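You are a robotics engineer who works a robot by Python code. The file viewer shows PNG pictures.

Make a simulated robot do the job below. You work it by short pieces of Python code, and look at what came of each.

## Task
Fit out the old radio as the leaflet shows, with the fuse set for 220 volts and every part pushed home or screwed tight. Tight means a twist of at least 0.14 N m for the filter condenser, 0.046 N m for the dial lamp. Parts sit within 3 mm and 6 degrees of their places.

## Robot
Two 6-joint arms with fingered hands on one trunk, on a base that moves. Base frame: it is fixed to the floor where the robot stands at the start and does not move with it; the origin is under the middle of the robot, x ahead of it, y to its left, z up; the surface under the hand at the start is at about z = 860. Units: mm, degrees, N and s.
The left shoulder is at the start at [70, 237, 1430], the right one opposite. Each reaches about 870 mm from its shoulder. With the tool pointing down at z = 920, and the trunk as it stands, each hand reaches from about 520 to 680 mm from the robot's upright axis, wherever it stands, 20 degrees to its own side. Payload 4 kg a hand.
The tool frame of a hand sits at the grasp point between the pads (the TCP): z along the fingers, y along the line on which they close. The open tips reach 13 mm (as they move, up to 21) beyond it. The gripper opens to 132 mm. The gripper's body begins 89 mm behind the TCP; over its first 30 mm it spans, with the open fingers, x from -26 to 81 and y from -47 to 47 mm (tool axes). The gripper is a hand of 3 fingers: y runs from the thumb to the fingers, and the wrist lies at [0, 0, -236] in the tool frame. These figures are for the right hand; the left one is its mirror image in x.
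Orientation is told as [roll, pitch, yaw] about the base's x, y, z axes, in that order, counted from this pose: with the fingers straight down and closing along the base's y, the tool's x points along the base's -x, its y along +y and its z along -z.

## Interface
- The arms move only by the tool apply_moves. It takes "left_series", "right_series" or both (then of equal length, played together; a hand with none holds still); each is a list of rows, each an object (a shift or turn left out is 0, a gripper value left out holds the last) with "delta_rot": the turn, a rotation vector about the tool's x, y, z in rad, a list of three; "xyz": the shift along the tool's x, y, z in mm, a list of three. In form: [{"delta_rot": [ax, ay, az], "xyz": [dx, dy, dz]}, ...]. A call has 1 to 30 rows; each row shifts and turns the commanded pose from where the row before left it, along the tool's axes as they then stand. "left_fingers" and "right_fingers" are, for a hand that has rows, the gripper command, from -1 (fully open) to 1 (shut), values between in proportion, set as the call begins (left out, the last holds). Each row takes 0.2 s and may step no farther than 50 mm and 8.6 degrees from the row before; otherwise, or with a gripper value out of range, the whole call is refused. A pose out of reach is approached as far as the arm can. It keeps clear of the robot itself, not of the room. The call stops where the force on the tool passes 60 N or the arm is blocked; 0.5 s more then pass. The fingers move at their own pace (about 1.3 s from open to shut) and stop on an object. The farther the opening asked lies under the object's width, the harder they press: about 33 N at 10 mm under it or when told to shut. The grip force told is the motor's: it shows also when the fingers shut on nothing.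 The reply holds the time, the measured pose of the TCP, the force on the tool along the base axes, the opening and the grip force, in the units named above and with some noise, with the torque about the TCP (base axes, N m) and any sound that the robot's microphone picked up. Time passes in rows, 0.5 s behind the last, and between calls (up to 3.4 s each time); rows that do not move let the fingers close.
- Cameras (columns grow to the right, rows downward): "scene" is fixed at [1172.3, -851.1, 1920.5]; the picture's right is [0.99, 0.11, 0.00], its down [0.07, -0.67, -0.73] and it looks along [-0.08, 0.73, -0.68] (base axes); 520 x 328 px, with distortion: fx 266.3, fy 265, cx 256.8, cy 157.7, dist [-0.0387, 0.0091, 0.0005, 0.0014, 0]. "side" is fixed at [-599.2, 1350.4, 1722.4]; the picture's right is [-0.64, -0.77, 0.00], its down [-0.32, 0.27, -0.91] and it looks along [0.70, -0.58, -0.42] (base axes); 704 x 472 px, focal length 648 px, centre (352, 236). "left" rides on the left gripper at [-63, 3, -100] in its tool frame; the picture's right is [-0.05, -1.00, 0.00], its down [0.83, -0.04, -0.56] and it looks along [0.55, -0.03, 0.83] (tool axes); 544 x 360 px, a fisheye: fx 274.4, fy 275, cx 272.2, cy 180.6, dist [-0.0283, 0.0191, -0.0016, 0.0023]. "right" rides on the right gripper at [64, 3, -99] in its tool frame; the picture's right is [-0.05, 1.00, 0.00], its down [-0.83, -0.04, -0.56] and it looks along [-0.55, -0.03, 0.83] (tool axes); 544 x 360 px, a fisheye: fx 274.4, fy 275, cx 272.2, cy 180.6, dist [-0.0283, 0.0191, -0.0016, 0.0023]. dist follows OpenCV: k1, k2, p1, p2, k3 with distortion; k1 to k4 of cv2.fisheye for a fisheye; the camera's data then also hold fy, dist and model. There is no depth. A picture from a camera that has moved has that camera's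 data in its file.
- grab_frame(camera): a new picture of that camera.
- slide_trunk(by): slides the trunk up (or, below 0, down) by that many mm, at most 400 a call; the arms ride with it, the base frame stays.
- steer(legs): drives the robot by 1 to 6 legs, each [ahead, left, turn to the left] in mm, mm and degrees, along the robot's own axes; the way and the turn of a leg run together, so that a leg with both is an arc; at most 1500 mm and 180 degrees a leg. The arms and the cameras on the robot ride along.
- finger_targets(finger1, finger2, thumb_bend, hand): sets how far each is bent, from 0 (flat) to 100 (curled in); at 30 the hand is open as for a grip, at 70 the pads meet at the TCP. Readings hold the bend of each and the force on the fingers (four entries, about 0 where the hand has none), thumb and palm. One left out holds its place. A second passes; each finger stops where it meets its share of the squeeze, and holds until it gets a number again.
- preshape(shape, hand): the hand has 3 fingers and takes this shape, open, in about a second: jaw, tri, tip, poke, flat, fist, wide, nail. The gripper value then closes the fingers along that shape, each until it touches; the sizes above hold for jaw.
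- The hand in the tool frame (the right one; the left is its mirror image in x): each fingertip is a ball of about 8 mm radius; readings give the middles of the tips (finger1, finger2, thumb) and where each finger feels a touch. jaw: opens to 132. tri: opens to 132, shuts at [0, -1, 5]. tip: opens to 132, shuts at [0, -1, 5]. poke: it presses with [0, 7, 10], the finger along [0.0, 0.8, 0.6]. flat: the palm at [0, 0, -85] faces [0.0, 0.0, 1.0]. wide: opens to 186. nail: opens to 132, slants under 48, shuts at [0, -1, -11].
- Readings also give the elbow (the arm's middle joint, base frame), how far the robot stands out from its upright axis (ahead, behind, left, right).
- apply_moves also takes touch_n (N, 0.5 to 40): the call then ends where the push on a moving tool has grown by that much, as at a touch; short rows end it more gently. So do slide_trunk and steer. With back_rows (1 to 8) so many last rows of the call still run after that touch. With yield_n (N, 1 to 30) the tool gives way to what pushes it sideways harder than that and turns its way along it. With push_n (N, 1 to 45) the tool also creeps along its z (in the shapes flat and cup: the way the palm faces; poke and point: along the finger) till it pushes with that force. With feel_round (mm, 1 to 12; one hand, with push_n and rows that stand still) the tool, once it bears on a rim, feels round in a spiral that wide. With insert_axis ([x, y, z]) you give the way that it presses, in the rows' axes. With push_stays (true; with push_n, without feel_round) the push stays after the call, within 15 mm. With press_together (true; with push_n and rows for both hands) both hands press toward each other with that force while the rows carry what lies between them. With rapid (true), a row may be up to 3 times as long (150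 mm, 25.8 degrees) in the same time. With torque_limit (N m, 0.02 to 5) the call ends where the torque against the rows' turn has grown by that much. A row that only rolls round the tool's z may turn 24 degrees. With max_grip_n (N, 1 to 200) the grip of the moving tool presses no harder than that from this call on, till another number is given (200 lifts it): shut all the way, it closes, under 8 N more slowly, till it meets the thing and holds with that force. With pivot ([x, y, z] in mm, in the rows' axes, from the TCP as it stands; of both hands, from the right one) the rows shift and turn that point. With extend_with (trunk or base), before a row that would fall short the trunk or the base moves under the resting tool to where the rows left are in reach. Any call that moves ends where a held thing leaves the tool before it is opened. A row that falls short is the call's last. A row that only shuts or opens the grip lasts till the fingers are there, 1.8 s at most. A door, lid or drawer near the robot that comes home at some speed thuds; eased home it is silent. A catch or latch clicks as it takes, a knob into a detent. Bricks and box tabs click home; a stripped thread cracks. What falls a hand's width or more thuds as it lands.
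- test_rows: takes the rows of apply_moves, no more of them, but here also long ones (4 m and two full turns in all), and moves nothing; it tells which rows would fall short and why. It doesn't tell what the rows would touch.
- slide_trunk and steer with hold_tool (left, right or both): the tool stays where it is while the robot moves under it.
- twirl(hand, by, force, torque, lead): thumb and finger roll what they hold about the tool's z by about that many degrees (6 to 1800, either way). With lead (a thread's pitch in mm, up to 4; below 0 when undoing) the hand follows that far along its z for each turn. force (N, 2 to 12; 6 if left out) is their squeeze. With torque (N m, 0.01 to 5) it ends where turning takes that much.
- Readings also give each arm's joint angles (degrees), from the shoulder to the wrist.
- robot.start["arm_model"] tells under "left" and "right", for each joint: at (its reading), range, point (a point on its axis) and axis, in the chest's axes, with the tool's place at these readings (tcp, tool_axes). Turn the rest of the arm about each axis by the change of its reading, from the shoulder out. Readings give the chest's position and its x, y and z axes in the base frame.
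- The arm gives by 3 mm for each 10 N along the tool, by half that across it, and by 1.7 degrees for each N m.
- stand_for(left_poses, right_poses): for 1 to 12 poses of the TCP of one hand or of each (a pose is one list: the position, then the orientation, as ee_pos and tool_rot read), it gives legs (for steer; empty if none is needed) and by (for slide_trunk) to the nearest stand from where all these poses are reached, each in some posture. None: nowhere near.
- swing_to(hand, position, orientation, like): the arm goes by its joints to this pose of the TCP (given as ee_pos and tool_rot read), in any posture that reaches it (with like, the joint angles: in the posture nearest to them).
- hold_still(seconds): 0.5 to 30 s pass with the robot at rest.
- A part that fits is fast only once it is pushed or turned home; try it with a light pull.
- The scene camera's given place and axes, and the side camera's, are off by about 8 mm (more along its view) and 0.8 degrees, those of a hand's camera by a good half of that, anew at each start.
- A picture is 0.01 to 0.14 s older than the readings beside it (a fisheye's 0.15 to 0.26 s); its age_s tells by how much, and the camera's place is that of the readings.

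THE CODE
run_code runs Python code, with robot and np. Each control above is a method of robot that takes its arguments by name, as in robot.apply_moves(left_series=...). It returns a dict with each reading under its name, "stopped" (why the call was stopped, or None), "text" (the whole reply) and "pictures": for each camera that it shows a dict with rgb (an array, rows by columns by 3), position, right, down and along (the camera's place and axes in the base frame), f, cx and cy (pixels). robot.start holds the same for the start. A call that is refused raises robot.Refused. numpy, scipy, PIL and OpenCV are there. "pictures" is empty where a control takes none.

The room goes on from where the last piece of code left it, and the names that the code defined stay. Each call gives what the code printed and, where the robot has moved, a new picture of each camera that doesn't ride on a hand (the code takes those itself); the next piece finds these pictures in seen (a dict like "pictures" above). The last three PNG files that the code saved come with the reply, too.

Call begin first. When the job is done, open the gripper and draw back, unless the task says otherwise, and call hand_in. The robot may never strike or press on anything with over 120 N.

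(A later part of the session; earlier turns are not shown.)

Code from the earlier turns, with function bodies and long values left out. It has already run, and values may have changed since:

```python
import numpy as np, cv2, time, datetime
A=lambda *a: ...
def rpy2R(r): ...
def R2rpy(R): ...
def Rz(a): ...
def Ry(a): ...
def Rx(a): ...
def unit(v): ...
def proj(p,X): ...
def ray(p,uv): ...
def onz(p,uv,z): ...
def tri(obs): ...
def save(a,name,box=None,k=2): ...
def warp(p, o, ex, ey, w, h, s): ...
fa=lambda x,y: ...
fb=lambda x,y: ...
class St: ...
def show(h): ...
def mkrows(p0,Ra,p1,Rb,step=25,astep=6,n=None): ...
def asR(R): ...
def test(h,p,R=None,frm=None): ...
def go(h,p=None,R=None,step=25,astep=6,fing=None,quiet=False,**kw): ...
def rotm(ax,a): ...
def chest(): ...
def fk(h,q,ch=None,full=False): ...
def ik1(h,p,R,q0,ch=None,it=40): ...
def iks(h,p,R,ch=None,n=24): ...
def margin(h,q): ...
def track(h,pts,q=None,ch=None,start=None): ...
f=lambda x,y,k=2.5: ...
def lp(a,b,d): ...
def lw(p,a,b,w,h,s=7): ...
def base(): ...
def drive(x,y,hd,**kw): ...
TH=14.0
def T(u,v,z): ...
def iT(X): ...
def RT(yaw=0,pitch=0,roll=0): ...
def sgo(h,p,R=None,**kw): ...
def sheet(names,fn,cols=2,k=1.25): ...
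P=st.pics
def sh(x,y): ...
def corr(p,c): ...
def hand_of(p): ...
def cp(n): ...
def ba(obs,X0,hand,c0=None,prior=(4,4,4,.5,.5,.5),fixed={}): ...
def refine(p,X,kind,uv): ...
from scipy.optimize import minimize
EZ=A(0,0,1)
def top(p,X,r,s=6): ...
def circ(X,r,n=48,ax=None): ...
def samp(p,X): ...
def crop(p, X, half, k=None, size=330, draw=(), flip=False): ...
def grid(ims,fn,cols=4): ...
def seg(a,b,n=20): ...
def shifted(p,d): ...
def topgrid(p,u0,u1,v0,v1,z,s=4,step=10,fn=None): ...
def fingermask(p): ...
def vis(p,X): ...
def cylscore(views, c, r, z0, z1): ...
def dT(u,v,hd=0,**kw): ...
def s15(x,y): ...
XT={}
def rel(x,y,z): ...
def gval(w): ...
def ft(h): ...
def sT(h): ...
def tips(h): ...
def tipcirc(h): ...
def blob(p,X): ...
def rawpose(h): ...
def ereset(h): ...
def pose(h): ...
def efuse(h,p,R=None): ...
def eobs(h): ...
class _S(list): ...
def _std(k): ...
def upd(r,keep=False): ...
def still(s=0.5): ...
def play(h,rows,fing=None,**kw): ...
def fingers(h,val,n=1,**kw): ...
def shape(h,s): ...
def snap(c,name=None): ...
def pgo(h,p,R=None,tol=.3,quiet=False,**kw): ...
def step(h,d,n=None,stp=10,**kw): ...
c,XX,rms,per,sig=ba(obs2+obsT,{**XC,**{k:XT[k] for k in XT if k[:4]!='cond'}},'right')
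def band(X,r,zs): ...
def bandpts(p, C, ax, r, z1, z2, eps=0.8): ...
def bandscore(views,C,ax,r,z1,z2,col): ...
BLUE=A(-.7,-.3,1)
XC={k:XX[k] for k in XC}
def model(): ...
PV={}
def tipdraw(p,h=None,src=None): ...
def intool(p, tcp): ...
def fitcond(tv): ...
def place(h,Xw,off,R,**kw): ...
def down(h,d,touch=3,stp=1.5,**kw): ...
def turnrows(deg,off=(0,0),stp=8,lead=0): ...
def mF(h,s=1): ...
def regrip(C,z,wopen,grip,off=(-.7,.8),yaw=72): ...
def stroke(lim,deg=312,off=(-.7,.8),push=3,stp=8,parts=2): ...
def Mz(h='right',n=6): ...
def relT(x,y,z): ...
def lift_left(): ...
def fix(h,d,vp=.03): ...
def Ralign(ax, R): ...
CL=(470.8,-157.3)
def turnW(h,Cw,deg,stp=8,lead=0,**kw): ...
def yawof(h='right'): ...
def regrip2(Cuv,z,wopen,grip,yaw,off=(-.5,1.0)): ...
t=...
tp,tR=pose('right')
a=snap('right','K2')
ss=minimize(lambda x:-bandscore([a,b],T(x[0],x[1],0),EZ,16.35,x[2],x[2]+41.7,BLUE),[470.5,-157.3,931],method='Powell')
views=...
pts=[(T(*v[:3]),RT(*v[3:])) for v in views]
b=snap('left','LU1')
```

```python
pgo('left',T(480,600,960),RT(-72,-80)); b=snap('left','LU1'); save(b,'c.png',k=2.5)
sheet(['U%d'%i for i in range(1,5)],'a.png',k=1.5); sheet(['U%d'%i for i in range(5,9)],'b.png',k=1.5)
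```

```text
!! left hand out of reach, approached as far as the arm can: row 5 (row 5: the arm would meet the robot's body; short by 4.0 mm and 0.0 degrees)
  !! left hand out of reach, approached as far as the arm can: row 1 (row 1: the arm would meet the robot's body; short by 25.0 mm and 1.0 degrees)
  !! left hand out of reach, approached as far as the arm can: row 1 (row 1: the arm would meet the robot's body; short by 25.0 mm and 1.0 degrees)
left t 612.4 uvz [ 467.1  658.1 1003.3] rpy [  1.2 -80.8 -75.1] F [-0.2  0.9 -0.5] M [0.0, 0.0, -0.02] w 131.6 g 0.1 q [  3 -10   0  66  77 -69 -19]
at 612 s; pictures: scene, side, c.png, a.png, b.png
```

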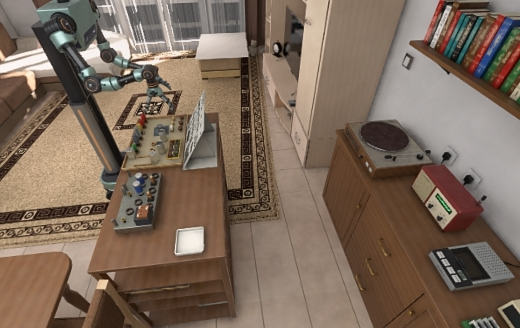

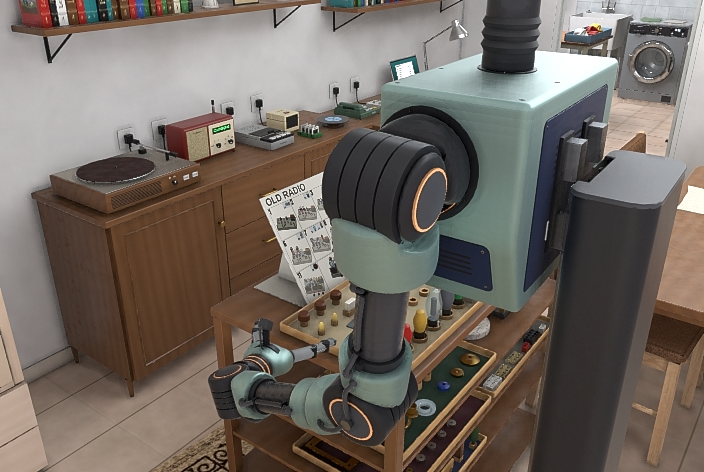

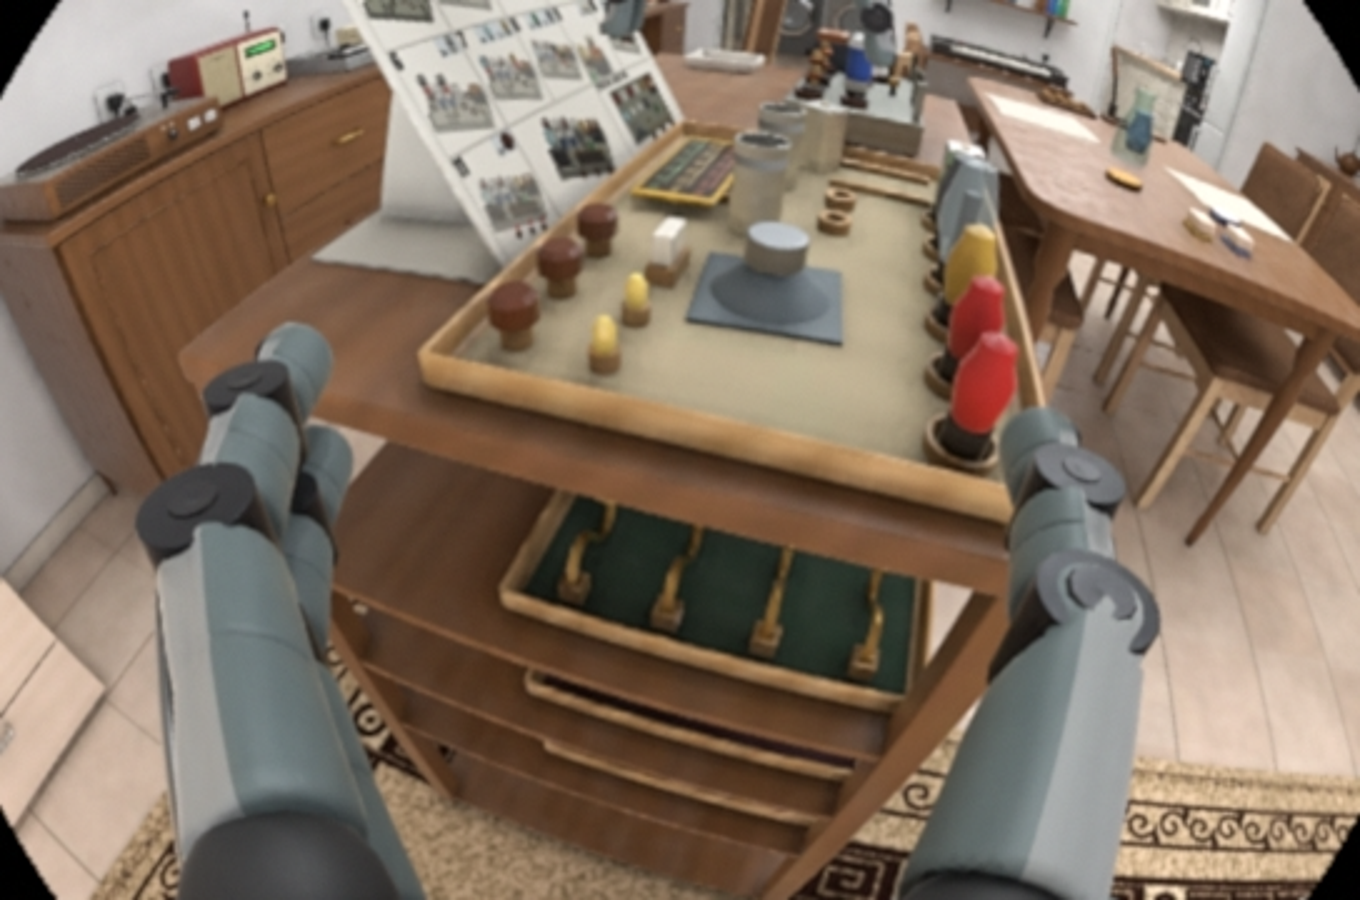

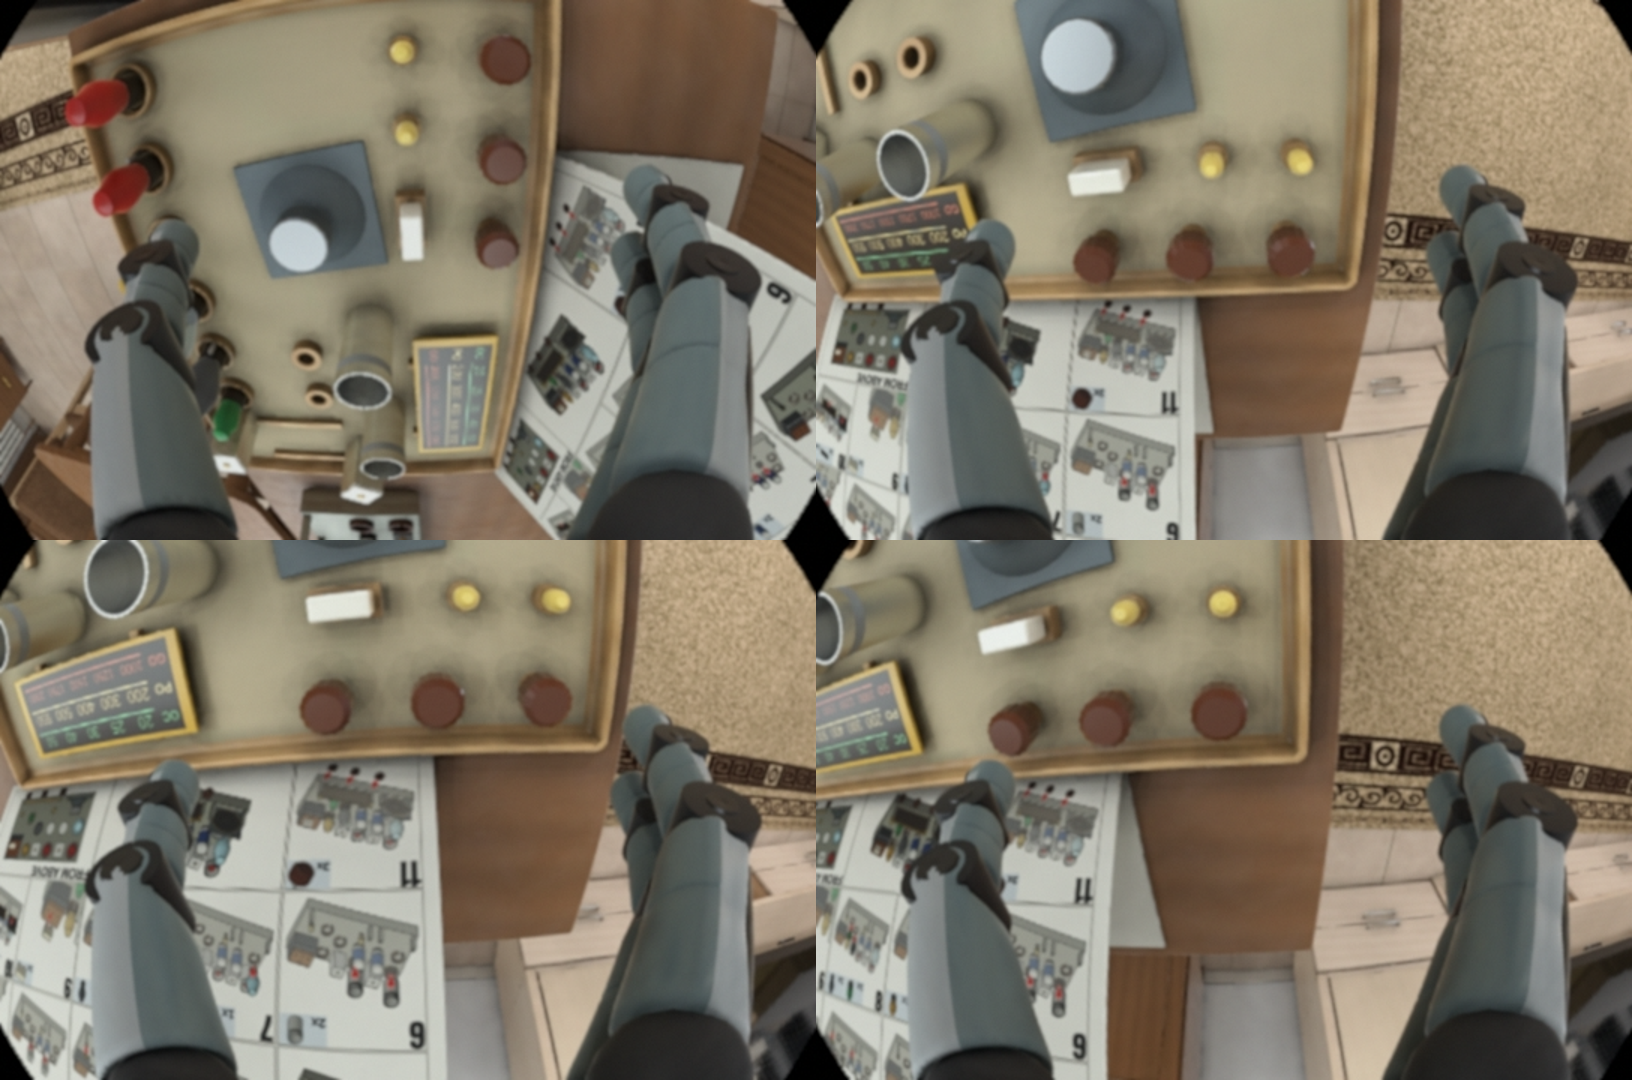

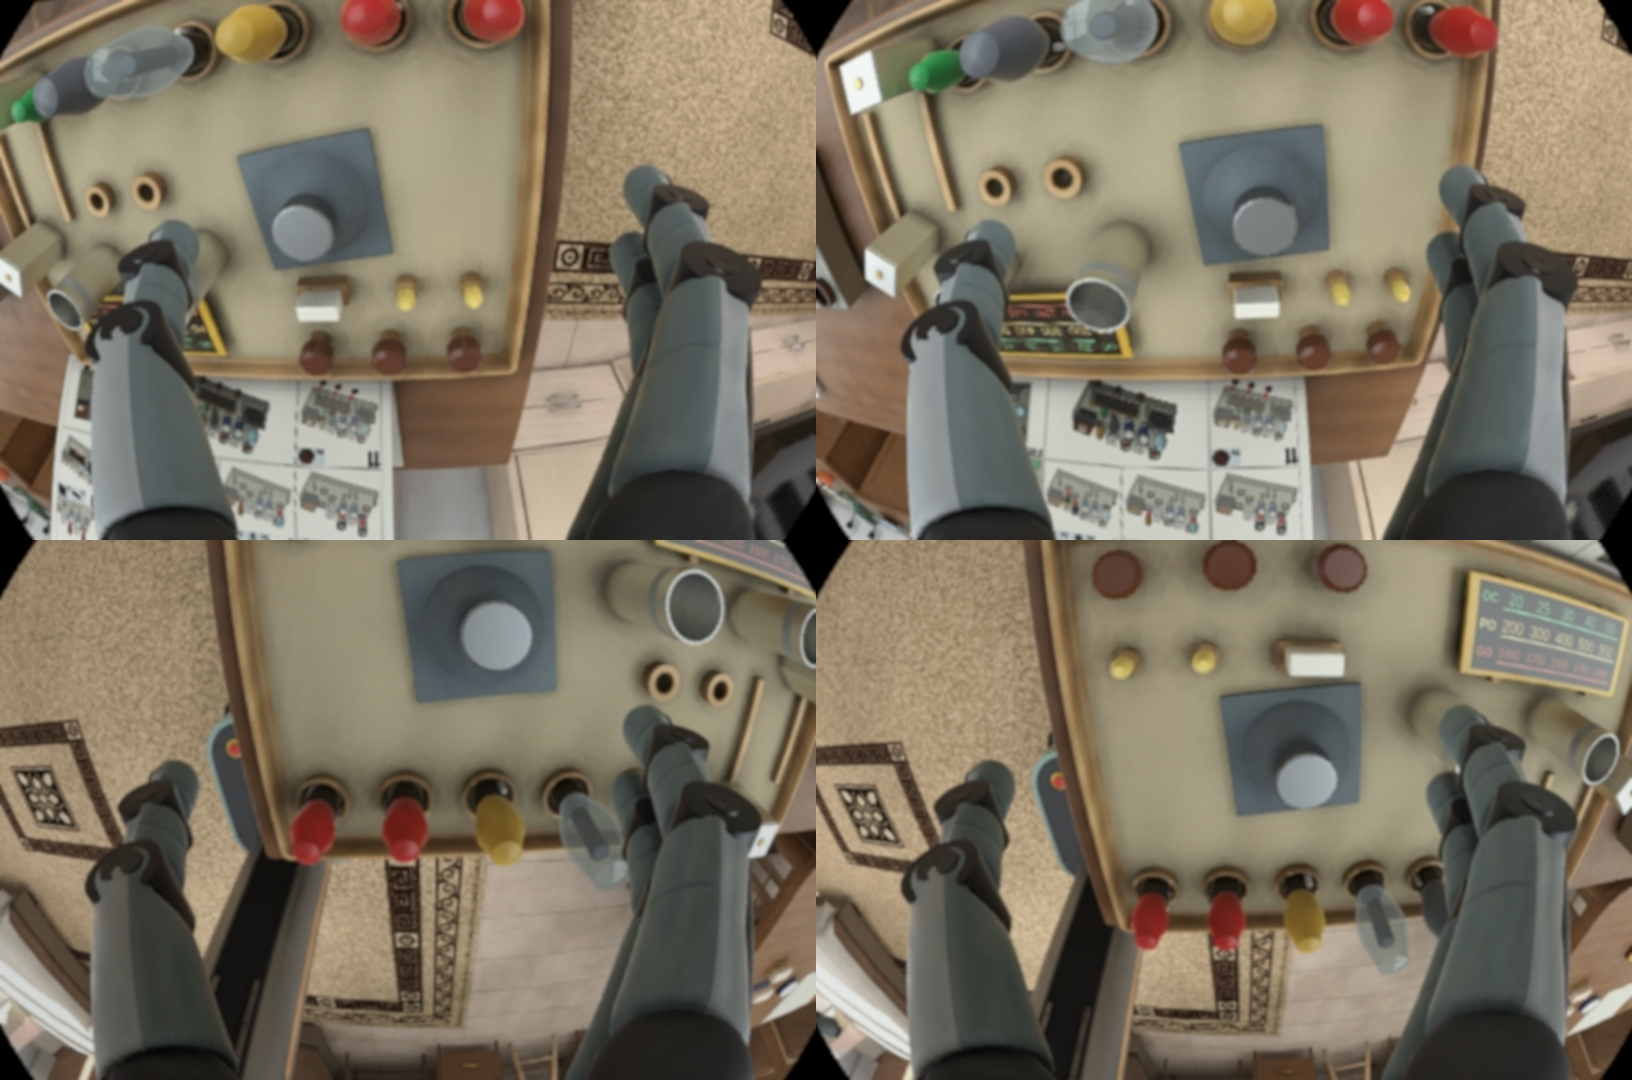

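```python
pk2={'lampA':dict(U1=(406,132),U2=(1211,166),U3=(466,598),U4=(1124,613),U5=(406,298),U6=(1341,294),U8=(1204,660)),
'lampB':dict(U1=(402,50),U2=(1300,161),U3=(557,601),U4=(1223,604),U5=(473,295),U6=(1401,291),U8=(1122,667)),
'fuse':dict(U1=(411,238),U2=(1098,185),U3=(335,610),U4=(1005,638),U5=(318,313),U6=(1257,310),U8=(1316,666)),
'knobA':dict(U1=(498,250),U2=(1093,266),U3=(323,710),U4=(1009,735),U8=(1344,568)),
'knobB':dict(U1=(505,162),U2=(1189,263),U3=(438,704),U4=(1102,723),U8=(1229,564)),
'knobC':dict(U1=(507,60),U2=(1293,257),U3=(550,703),U4=(1219,714),U8=(1116,575)),
'mag':dict(U1=(298,245),U2=(1078,56),U5=(302,233),U6=(1265,227),U7=(497,636),U8=(1307,781)),
'sp1':dict(U1=(235,168),U5=(369,129),U6=(1323,125),U7=(417,702),U8=(1237,815)),
'sp2':dict(U1=(363,142),U2=(1195,108),U5=(393,253),U6=(1329,248),U7=(399,561),U8=(1221,697)),
'sp3':dict(U1=(387,262),U2=(1052,140),U5=(275,269),U6=(1204,265),U7=(551,550),U8=(1360,683)),
'sp4':dict(U1=(272,278),U5=(238,156),U6=(1180,142),U7=(556,690),U8=(1360,802)),
'redB':dict(U1=(76,110),U5=(504,13),U6=(1485,33),U7=(307,853),U8=(1149,941)),
'redA':dict(U1=(103,202),U5=(366,13),U6=(1378,19),U7=(404,851),U8=(1226,942)),
'gold':dict(U5=(231,34),U7=(505,854),U8=(1308,944),T7=(233,849),T2=(1467,66)),
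'glass':dict(U5=(104,74),U7=(610,872),U8=(1390,962),T7=(311,875),T2=(1362,59)),
'grey':dict(U6=(978,59),T7=(419,858),T2=(1209,55),T6=(1052,320),T8=(992,680),T1=(655,68)),
'green':dict(U6=(919,78),T7=(512,831),T2=(1087,69),T6=(1149,297),T8=(1041,760),T1=(527,48),T5=(197,95))}
for k,o in pk2.items():
    X,e=tri([(cp(n),s15(*uv)) for n,uv in o.items()]); XT[k]=X; print(k,iT(X),e)
ims=[]
for k in('lampA','lampB'):
    X=XT[k]
    ims+=[crop(cp(n),X-A(0,0,6),24,size=400,draw=[circ(X,6,20),circ(A(X[0],X[1],867),8,20)]) for n in('LU1','U2','U5','Lhnail')]
grid(ims,'a.png')
```

```text
lampA [560.61 412.38 887.12] [2.4, 0.2, 1.1, 1.6, 0.6, 0.4, 1.2]
lampB [560.45 462.66 887.32] [1.8, 1.1, 1.1, 1.7, 0.8, 0.8, 1.3]
fuse [560.79 347.75 901.17] [2.4, 2.2, 2.3, 1.5, 0.6, 0.5, 1.4]
knobA [617.77 332.53 895.94] [1.7, 0.5, 0.4, 1.7, 1.5]
knobB [617.66 395.34 898.37] [1.3, 0.3, 0.9, 1.4, 1.0]
knobC [617.23 457.84 898.53] [0.2, 1.2, 1.1, 1.0, 1.8]
mag [488.91 351.9  910.43] [1.9, 1.7, 0.3, 0.9, 1.6, 1.4]
sp1 [437.34 394.73 868.86] [0.9, 0.2, 0.2, 0.8, 0.5]
sp2 [530.89 403.56 869.11] [0.9, 1.6, 0.5, 0.4, 1.6, 0.9]
sp3 [540.56 309.74 869.03] [2.0, 2.2, 0.5, 0.8, 2.0, 0.7]
sp4 [445.95 300.07 869.03] [1.4, 0.8, 1.1, 1.3, 1.7]
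redB [365.45 467.65 933.34] [2.8, 1.2, 0.7, 0.8, 2.5]
redA [365.56 406.06 933.91] [2.1, 1.6, 2.1, 0.9, 0.9]
gold [364.49 343.38 940.18] [1.7, 1.2, 1.0, 0.4, 2.5]
glass [365.25 281.46 963.77] [1.5, 1.7, 1.0, 1.9, 2.3]
grey [365.09 218.17 951.61] [4.0, 0.2, 2.6, 1.8, 3.7, 0.9]
green [365.   156.8  926.61] [1.8, 0.5, 1.1, 2.2, 0.3, 3.7, 1.3]
at 612 s; pictures: a.png
```

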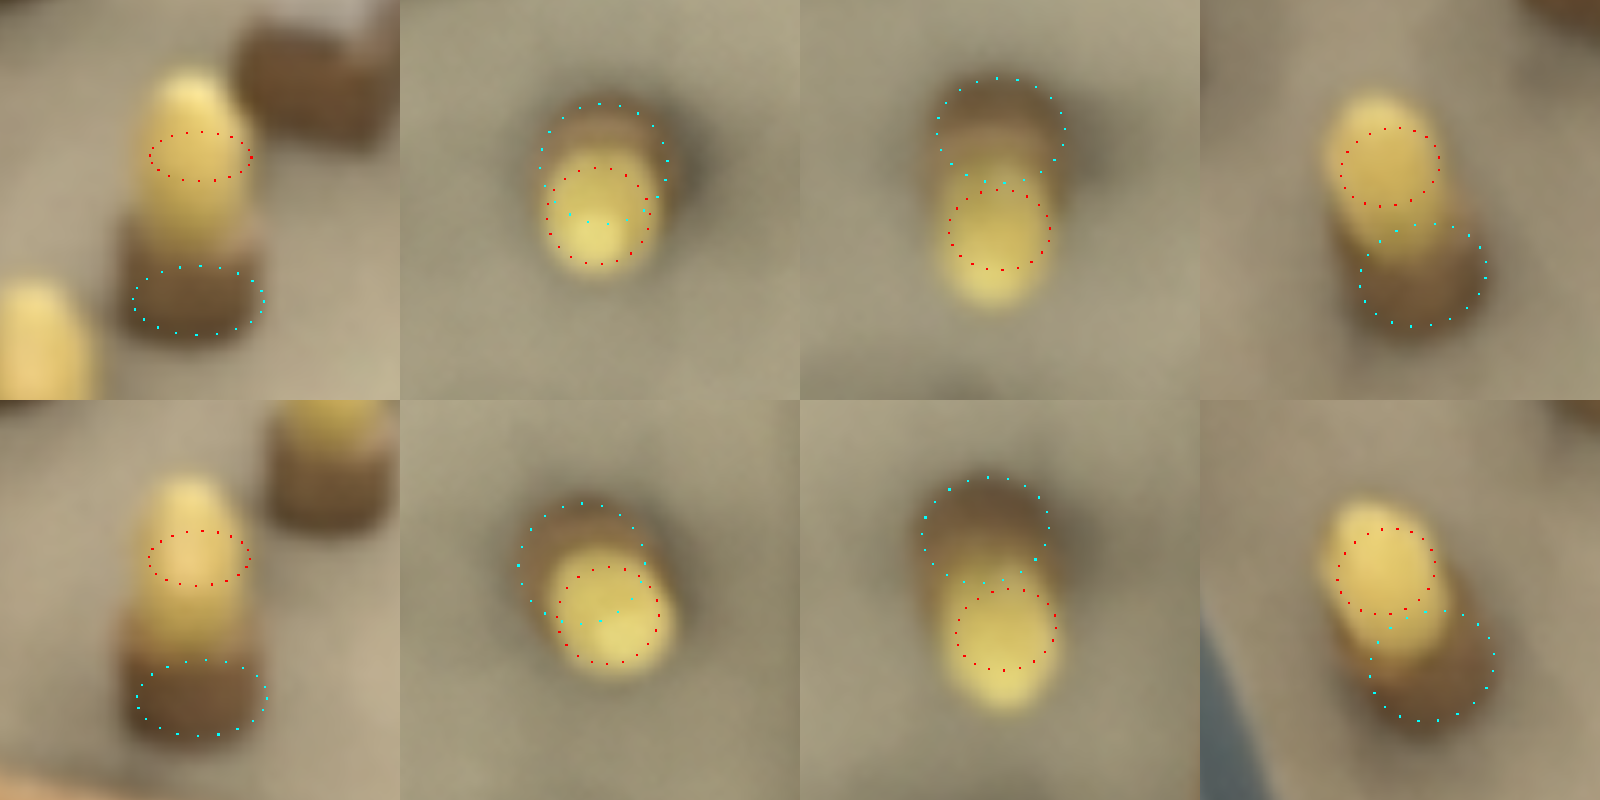

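```python
pgo('right',T(560.5,462.6,1000),RT(-90),quiet=True)
for shp in ['tip','tri','jaw']:
    shape('right',shp)
    for w in (12,0):
        fingers('right',gval(w),n=3); still(); print(shp,w,end=''); ft('right')
fingers('right',gval(26),n=3)
pgo('right',T(560.5,462.6,925),RT(-90)); a=snap('right','V1')
pgo('right',T(560.5,462.6,925),RT(0)); a2=snap('right','V2')
pgo('right',T(560.5,462.6,925),RT(-179)); a3=snap('right','V3')
X=T(560.5,462.6,886)
grid([crop(p,X,25,size=500,draw=[circ(X,7,24),circ(T(560.5,462.6,897),4,16),circ(T(560.5,462.6,866),8.5,24)]) for p in (a,a2,a3)],'a.png',3)
```

```text
tip 12 w 11.4 g 0.2 tips [[12.1, 13.8, 5.1], [-12.0, 13.2, 5.2], [0.3, -15.2, 3.9]] ff [0.0, 0.0, 0.0, 0.1, 0.1, 0.0] {}
tip 0 w 0.0 g 20.5 tips [[11.7, 1.7, 3.0], [-12.6, 1.9, 4.4], [0.3, -1.4, 2.3]] ff [0.0, 0.1, 0.1, 0.0, 0.1, 0.0] {}
tri 12 w 10.7 g 0.1 tips [[11.9, 13.3, 4.8], [-12.3, 13.6, 5.6], [-0.4, -14.9, 4.2]] ff [0.0, 0.0, 0.0, 0.0, 0.0, 0.1] {}
tri 0 w 0.0 g 20.1 tips [[12.7, 1.8, 4.1], [-12.9, 2.4, 4.0], [-0.9, -2.1, 2.9]] ff [0.0, 0.0, 0.0, 0.0, 0.0, 0.1] {}
jaw 12 w 12.3 g 0.1 tips [[11.9, 13.2, 5.1], [-11.9, 13.6, 5.1], [0.0, -14.4, 4.3]] ff [0.0, 0.1, 0.1, 0.0, 0.1, 0.0] {}
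jaw 0 w 0.1 g 20.4 tips [[11.9, 3.0, 2.9], [-12.2, 3.6, 2.8], [0.2, -1.9, 2.0]] ff [0.0, 0.1, 0.1, 0.0, 0.0, 0.0] {}
right t 637.4 uvz [560.8 462.4 925.3] rpy [  0.   0. -90.] F [ 0.6 -0.1 -0.3] M [0.022, 0.005, 0.02] w 25.5 g 0.0 q [ 26   4   0  59   3 -85  -1]
right t 641.8 uvz [560.2 462.7 925.1] rpy [ 0.  0. -0.] F [0.5 0.4 0.6] M [-0.039, -0.032, 0.0] w 25.5 g 0.1 q [ 26   4   0  60   3 -85 -90]
right t 648.1 uvz [560.5 462.5 925.4] rpy [   0.    0. -179.] F [0.1 0.3 0. ] M [0.027, -0.017, 0.0] w 25.5 g 0.0 q [ 26   4   0  59   3 -85  89]
at 648 s; pictures: scene, side, a.png
```

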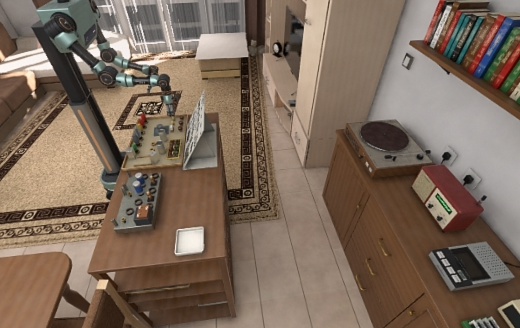

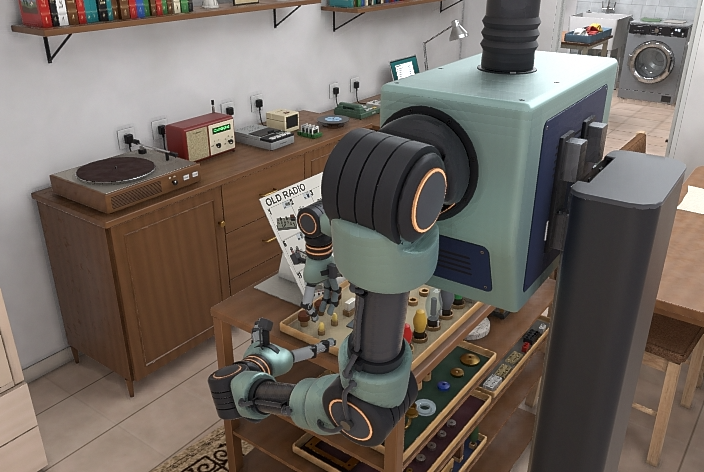

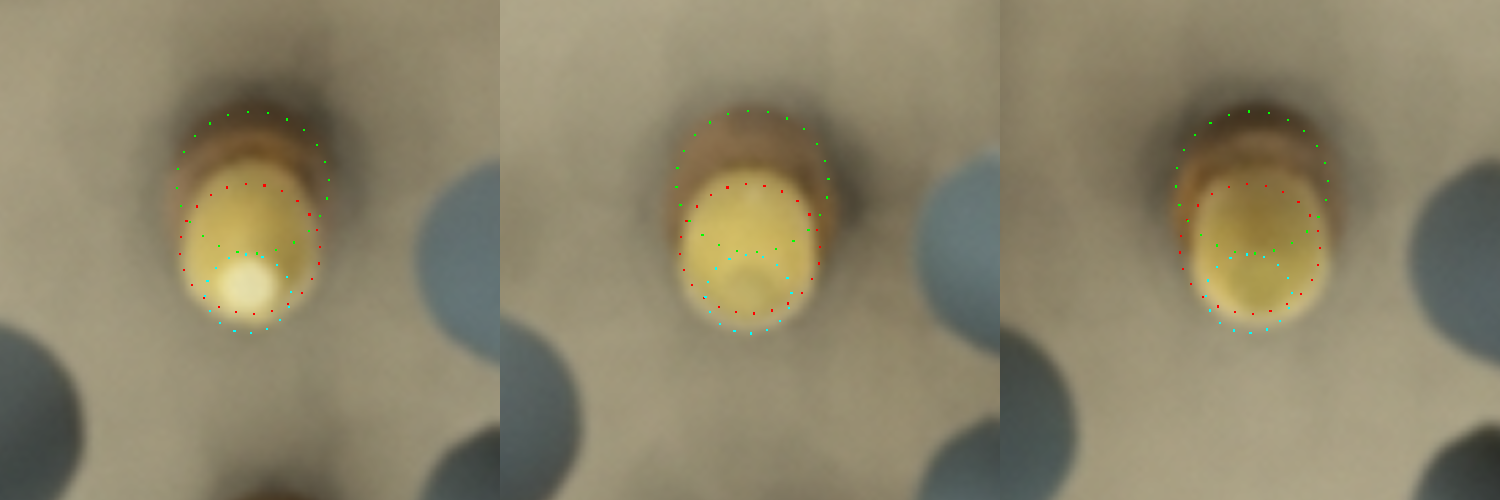

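```python
pk3={'p1':[('C2',sh(1275,13)),('C9',sh(104,595)),('LC1',f(902,393))],
'p2':[('C4',sh(1272,473)),('C8',sh(855,35)),('C9',sh(206,671)),('C10',sh(935,712)),('LC1',f(888,243))],
'p3':[('C4',sh(1232,466)),('C8',sh(864,87)),('C9',sh(241,696)),('C10',sh(977,713)),('LC1',f(884,212))],
'p4':[('C2',sh(773,38)),('C11',sh(423,1158)),('C8',sh(925,306)),('C14',sh(154,72)),('C15',sh(783,27))]}
for k,o in pk3.items():
    X,e=tri([(PV.get(n,cp(n)),uv) for n,uv in o]); XC[k]=X; print(k,iT(X),e)
ims=[]
for k,ns in (('p1',['C2','C3','C9','C6']),('p2',['C4','C8','C9','C10']),('p3',['C4','C8','C9','C10']),('p4',['C2','C4','C11','C14'])):
    x=iT(XC[k]); u=391; v=round(x[1]/5)*5
    ims+=[topgrid(PV[n],u-16,u+16,v-20,v+20,x[2],s=9,step=5) for n in ns]
grid(ims,'a.png')
```

```text
p1 [392.38 -82.72 954.61] [0.9, 0.9, 0.5]
p2 [ 392.07 -175.67  954.65] [0.1, 1.3, 0.4, 0.3, 0.8]
p3 [ 392.21 -206.4   954.71] [1.9, 1.3, 0.8, 1.0, 1.2]
p4 [ 391.55 -385.89  952.22] [0.6, 2.4, 0.7, 1.3, 1.3]
at 648 s; pictures: a.png
```

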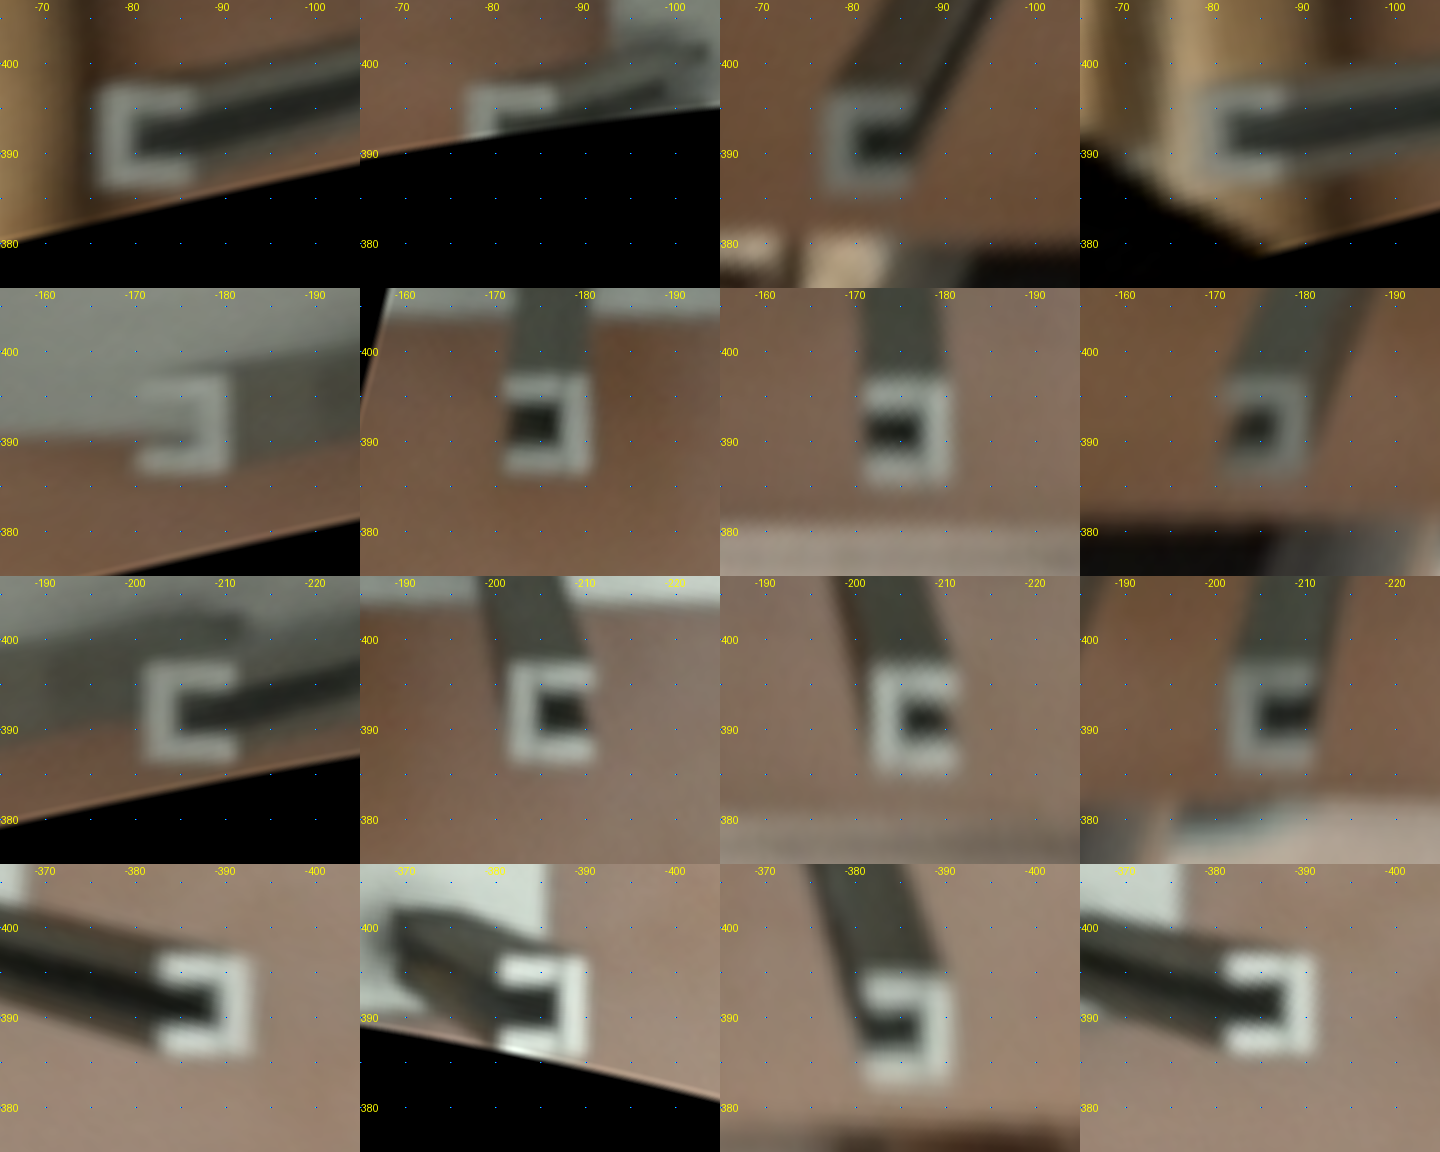

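```python
lib10=r'''
def handpts(tf,tt=None):
    # capsule centre points (tool frame) and radii; tf, tt: tip distance of fingers and thumb from the middle
    tt=tf+1 if tt is None else tt; P_=[]
    fin=[(tf,5,8),(tf+19-.2*(tf-22),-10,9.5),(tf+29-.33*(tf-22),-39,10.5),(30,-85,11)]
    th=[(-tt,4,8),(-tt-13+.1*(tt-22),-12,9.5),(-tt-31+.4*(tt-22),-37,11),(-33,-85,11)]
    for ch,xs in((fin,(-12,12)),(th,(0,))):
        for x in xs:
            for a,b in zip(ch[:-1],ch[1:]):
                for s in np.linspace(0,1,8): q=A(a)*(1-s)+A(b)*s; P_.append([x,q[0],q[1],q[2]])
    for x in(-8,10): 
        for y in(-28,0,28): P_.append([x,y,-105,19])
    for x in(40,62): P_.append([x,0,-108,20])
    return np.array(P_)
OB={}
def cyl(name,u,v,r,z): OB[name]=('c',u,v,r,z)
def box(name,u,v,hu,hv,z,ang=0): OB[name]=('b',u,v,hu,hv,z,ang)
def sdist(X,o):
    if o[0]=='c': dh=np.hypot(X[:,0]-o[1],X[:,1]-o[2])-o[3]; dz=X[:,2]-o[4]
    else:
        L=(X-A(o[1],o[2],0))@Rz(o[6]); q=np.abs(L[:,:2])-A(o[3],o[4]); dh=np.linalg.norm(np.maximum(q,0),axis=1)+np.minimum(q.max(1),0); dz=X[:,2]-o[5]
    return np.hypot(np.maximum(dh,0),np.maximum(dz,0))+np.minimum(np.maximum(dh,dz),0)
def clear(p,R,tf,tt=None,skip=(),hand='right'):
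    H=handpts(tf,tt); L=H[:,:3]*(A(-1,1,1) if hand=='left' else 1); X=(L@R.T+p)@Rz(TH); best=(999,None)
    for k,o in OB.items():
        if k in skip: continue
        d=(sdist(X,o)-H[:,3]).min()
        if d<best[0]: best=(round(float(d),1),k)
    return best
def yawscan(u,v,z,tf,tt=None,skip=(),st_=10):
    print(' '.join('%d:%.0f'%(y,clear(T(u,v,z),RT(y),tf,tt,skip)[0]) for y in range(70,-261,-st_)))
'''
open('lib10.py','w').write(lib10); exec(lib10)
box('chassis',467,-238,84,165,905.4); box('trafo',517,-365,32,33,953); box('board',524,-365.4,23,29,965.7)
for k in('p1','p2','p3','p4'): x=iT(XC[k]); box(k,391.8,x[1],5.5,5,955)
cyl('condR',470.8,-211.4,16.3,987); cyl('condL',470.8,-157.2,16.3,987); cyl('coilL',524.6,-150.5,10,957); cyl('coilR',524.6,-252.5,10,957)
def hdraw(p,src):
    t=A(src['r']['right_fingertips']); H=handpts(t[:2,1].mean(),-t[2,1]); tp,tR=src['tcp']
    return np.vstack([circ(tp+tR@h[:3],h[3],10,ax=tp+tR@h[:3]-p['position']) for h in H[::2]])
ims=[]
for ln_,rn in(('LK1','K1'),('Lg3','g3'),('Lg4','g4')):
    b=cp(ln_); ims.append(crop(b,P[rn]['tcp'][0]+A(0,0,25),75,size=500,draw=[hdraw(b,P[rn])]))
grid(ims,'a.png',3)
for z in (953,945):
    print('L',z); yawscan(422.3,-221,z,14,18); print('R',z); yawscan(426.2,-371.7,z,14,18)
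```

```text
L 953
70:-4 60:-2 50:-6 40:-8 30:-6 20:-4 10:1 0:5 -10:8 -20:5 -30:-0 -40:-7 -50:-14 -60:-18 -70:-17 -80:-14 -90:-18 -100:-18 -110:-13 -120:-6 -130:-3 -140:0 -150:4 -160:8 -170:13 -180:17 -190:15 -200:8 -210:4 -220:3 -230:-3 -240:-11 -250:-17 -260:-18
R 953
70:-2 60:2 50:5 40:8 30:11 20:14 10:18 0:21 -10:16 -20:12 -30:8 -40:4 -50:0 -60:-2 -70:-3 -80:-2 -90:1 -100:6 -110:10 -120:14 -130:17 -140:20 -150:18 -160:14 -170:12 -180:8 -190:4 -200:0 -210:-4 -220:-5 -230:-6 -240:-3 -250:-2 -260:-4
L 945
70:-7 60:-7 50:-11 40:-12 30:-9 20:-4 10:1 0:5 -10:8 -20:5 -30:-0 -40:-7 -50:-15 -60:-21 -70:-19 -80:-14 -90:-20 -100:-20 -110:-13 -120:-10 -130:-7 -140:-3 -150:3 -160:6 -170:11 -180:17 -190:15 -200:8 -210:3 -220:2 -230:-3 -240:-11 -250:-19 -260:-22
R 945
70:-2 60:2 50:5 40:8 30:11 20:14 10:18 0:21 -10:16 -20:11 -30:6 -40:1 -50:-4 -60:-7 -70:-8 -80:-5 -90:-0 -100:5 -110:10 -120:13 -130:14 -140:17 -150:18 -160:14 -170:12 -180:8 -190:4 -200:-0 -210:-6 -220:-10 -230:-11 -240:-7 -250:-6 -260:-10
at 648 s; pictures: a.png
```

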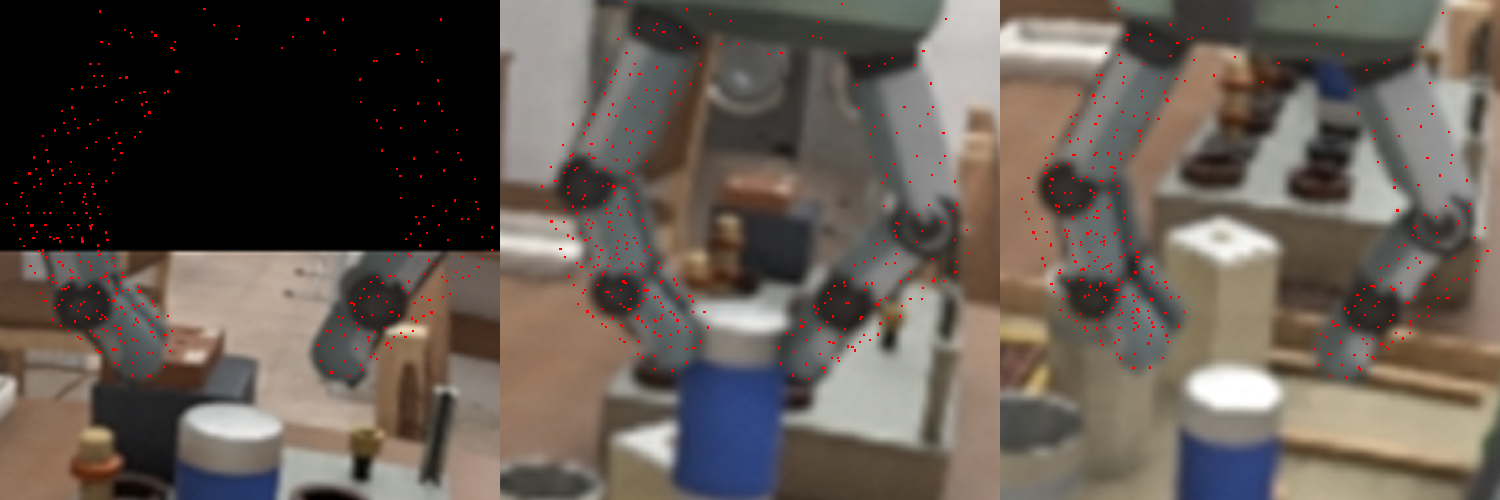

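```python
box('tray',495,255,165,245,866); box('rimL',495,498,168,5,889); box('rimR',495,10,168,5,889); box('rimF',330,255,5,248,889); box('rimB',657,255,5,248,889)
for k in('knobA','knobB','knobC'): x=iT(XT[k]); cyl(k,x[0],x[1],15.5,900)
for k in('lampA','lampB'): x=iT(XT[k]); cyl(k,x[0],x[1],7,897)
box('fuse',560.8,347.7,7,18,902); cyl('mag',488.9,351.9,20.5,911); box('spk',488.7,352,48,48,870,-5.5)
for k,r_,z in(('redA',14,935),('redB',14,935),('gold',16,942),('glass',21,966),('grey',19,953),('green',12,928)): x=iT(XT[k]); cyl('t_'+k,x[0],x[1],r_,z)
for k in('shA','shB'): x=iT(XX[k]); cyl(k,x[0],x[1],21,940)
box('canA',354.2,110.8,17.5,17.5,936,0); box('canB',492.4,58.9,17.5,17.5,936,-35)
yawscan(560.5,462.6,891,18,19,skip=('lampB',))
fingers('right',gval(21),n=3)
LB=(560.4,462.6)
place('right',T(*LB,915),(0,1,0),RT(-220),quiet=True)
place('right',T(*LB,891),(0,1.5,0),RT(-220),step=6)
fingers('right',1,n=3,max_grip_n=8); still(2); sT('right'); ft('right'); print(tipcirc('right'))
a=snap('right','V4')
step('right',(0,0,12),stp=2); still(); sT('right'); a2=snap('right')
step('right',(0,0,50),stp=8); still(1); sT('right'); ft('right'); a3=snap('right','V5'); b=snap('left','LV5')
grid([crop(p,p['tcp'][0],25,size=400) for p in(a,a2,a3)]+[crop(b,pose('right')[0]-A(0,0,10),30,size=400)],'a.png',4)
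```

```text
70:2 60:-1 50:-3 40:-4 30:-5 20:-5 10:-5 0:-3 -10:-5 -20:-5 -30:-5 -40:-4 -50:-3 -60:-3 -70:-7 -80:-7 -90:-5 -100:-5 -110:-7 -120:-6 -130:-2 -140:4 -150:-1 -160:-4 -170:-3 -180:-1 -190:-3 -200:-4 -210:-1 -220:4 -230:6 -240:10 -250:5 -260:2
right t 654.4 uvz [561.3 463.8 890.9] rpy [  0.   0. 140.] F [-0.1 -0.4 -0.1] M [-0.019, 0.005, 0.03] w 21.9 g 0.0 q [ 28   3   0  50   3 -77 129]
right t 658.0 uvz [561.3 463.8 890.9] rpy [  0.   0. 140.] F [0.6 0.5 0.6] M [-0.019, -0.078, -0.01] w 2.2 g 8.6 q [ 28   3   0  50   3 -77 129]
 w 2.2 g 8.6 tips [[12.4, 10.0, 4.4], [-12.4, 5.4, 4.6], [-0.2, -9.9, 4.0]] ff [4.8, 2.2, 0.0, 0.1, 6.9, 0.0] {'right_touch': [[6.4, 7.3, 6.6], [-5.4, 4.5, 4.6], [0.4, -3.6, 4.2]]}
(array([0.8 , 3.41]), np.float64(5.345505463575861))
right t 660.0 uvz [561.1 463.8 903. ] rpy [  0.   0. 140.] F [ 0.3 -0.9  0.8] M [0.002, 0.01, 0.0] w 2.1 g 8.2 q [ 27   3   0  54   3 -80 129]
right t 662.8 uvz [561.1 464.1 953.1] rpy [  0.   -0.1 140.1] F [ 0.3 -0.3 -0.5] M [0.007, -0.012, 0.02] w 1.5 g 7.9 q [ 26   4   0  65   3 -91 130]
 w 1.5 g 7.9 tips [[12.4, 10.0, 4.4], [-12.4, 5.4, 4.6], [-0.5, -8.9, 4.1]] ff [5.2, 2.3, 0.1, 0.1, 6.3, 0.0] {'right_touch': [[7.5, 7.6, 4.6], [-5.3, 5.0, 5.1], [0.3, -2.7, 4.8]]}
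at 663 s; pictures: scene, side, a.png
```

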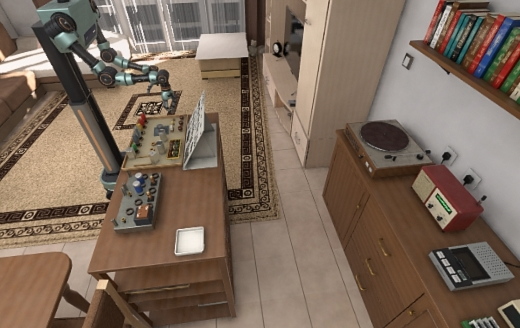

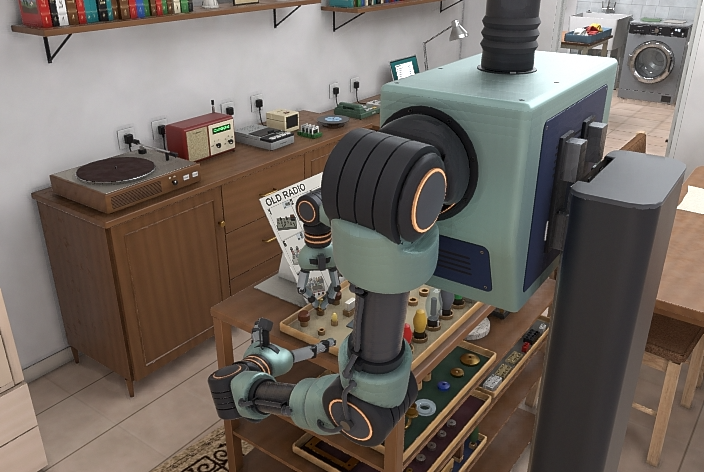

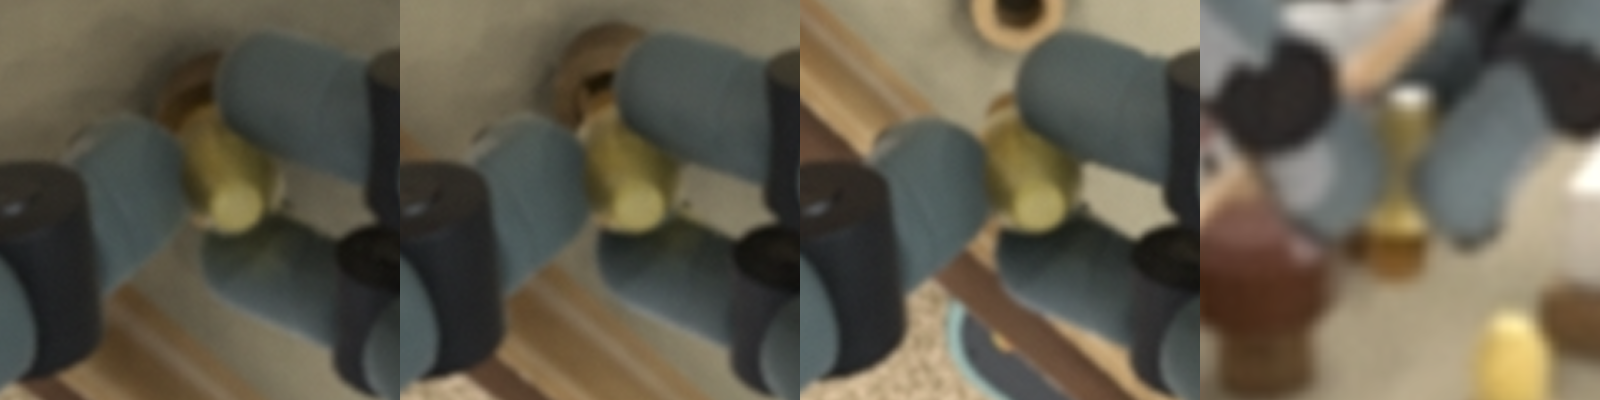

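```python
pgo('right',T(540,480,1035),RT(-180),quiet=True)
print(track('left',[(relT(480,-45,1005),RT(-80,-88))]), test('left',relT(480,-45,1005),RT(-80,-88))['text'].split('\n')[0])
print(track('right',[(relT(505,-175,1035),RT(-180))]), test('right',relT(505,-175,1035),RT(-180))['text'].split('\n')[0])
print(track('right',[(relT(505,-155,1035),RT(-180))]), test('right',relT(505,-155,1035),RT(-180))['text'].split('\n')[0])
```

```text
(array([ 16.,  -6.,   0.,  44.,  88., -77., -30.]), np.float64(15.3), np.float64(0.2)) every row is in reach
(array([  18.,   -8.,    0.,   89.,   -8., -108.,   92.]), np.float64(7.3), np.float64(0.0)) every row is in reach
(array([  18.,  -11.,    0.,   88.,  -11., -107.,   92.]), np.float64(7.5), np.float64(0.0)) right hand would fall short: row 22, 23, 24, 26, 27, 28 (row 22: the arm would meet the robot's body; short by 3.0 mm and 0.0 degrees; no clear posture reaches the last pose from here; it does with the base 71.0 mm ahead and 71.0 to the left; it does with the tool turned by [15.0, 4.0, 0.0] degrees about the base axes; with extend_with the robot looks for a place from which the rows are in reach)
at 666 s; pictures: scene, side
```

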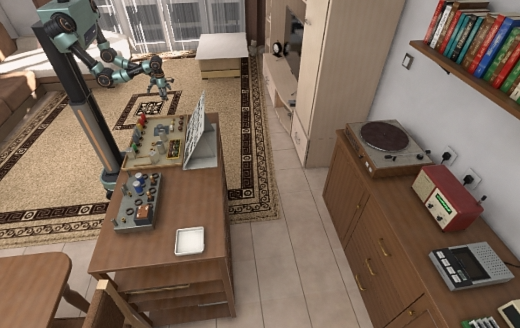

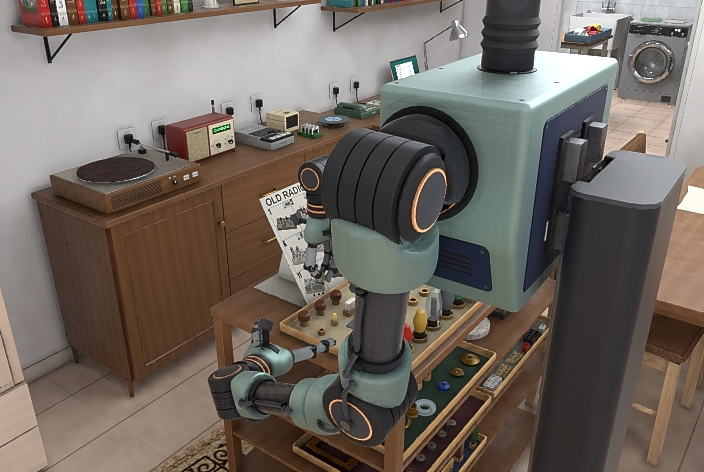

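```python
def present(yaws,z=1035,lz=1000,cz=10,half=25,size=400,fn='a.png',draw=lambda:()):
    pgo('left',relT(480,-45,lz),RT(-80,-88),quiet=True); tv=[]
    for y in yaws:
        y0=yawof()
        if abs(y-y0)>170: pgo('right',relT(505,-178,z),RT((y+y0)/2),quiet=True)
        pgo('right',relT(505,-178,z),RT(y),quiet=True); tcp=pose('right'); tv.append(intool(snap('left'),tcp))
    tv.append(intool(snap('right'),pose('right')))
    return tv
def showtv(tv,cz=10,half=25,size=400,fn='a.png',draw=(),cols=4):
    grid([crop(p,A(0,0,cz),half,size=size,draw=draw) for p in tv],fn,cols)
tv=present([-255,-170,-80])
axl=seg((0,0,-10),(0,0,30),9)
showtv(tv,draw=[axl])
for p in tv: print(p['position'])
```

```text
!! right hand out of reach, approached as far as the arm can: row 10 (row 10: the arm would meet the robot's body; short by 3.0 mm and 3.0 degrees)
  !! right hand out of reach, approached as far as the arm can: row 1 (row 1: the arm would meet the robot's body; short by 0.0 mm and 8.0 degrees)
  !! right hand out of reach, approached as far as the arm can: row 1 (row 1: the arm would meet the robot's body; short by 1.0 mm and 6.0 degrees)
  !! right hand out of reach, approached as far as the arm can: row 1 (row 1: the arm would meet the robot's body; short by 0.0 mm and 6.0 degrees)
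  !! right hand out of reach, approached as far as the arm can: row 4 (row 4: the arm would meet the robot's body; short by 1.0 mm and 8.0 degrees)
  !! right hand out of reach, approached as far as the arm can: row 1 (row 1: the arm would meet the robot's body; short by 1.0 mm and 6.0 degrees)
  !! right hand out of reach, approached as far as the arm can: row 1 (row 1: the arm would meet the robot's body; short by 0.0 mm and 5.0 degrees)
  !! right hand out of reach, approached as far as the arm can: row 9 (row 9: the arm would meet the robot's body; short by 0.0 mm and 3.0 degrees)
[-235.24  -18.11  -34.61]
[-235.04  -27.75  -34.05]
[235.34  -2.43 -35.32]
[ 55.86   4.89 -99.17]
at 681 s; pictures: scene, side, a.png
```

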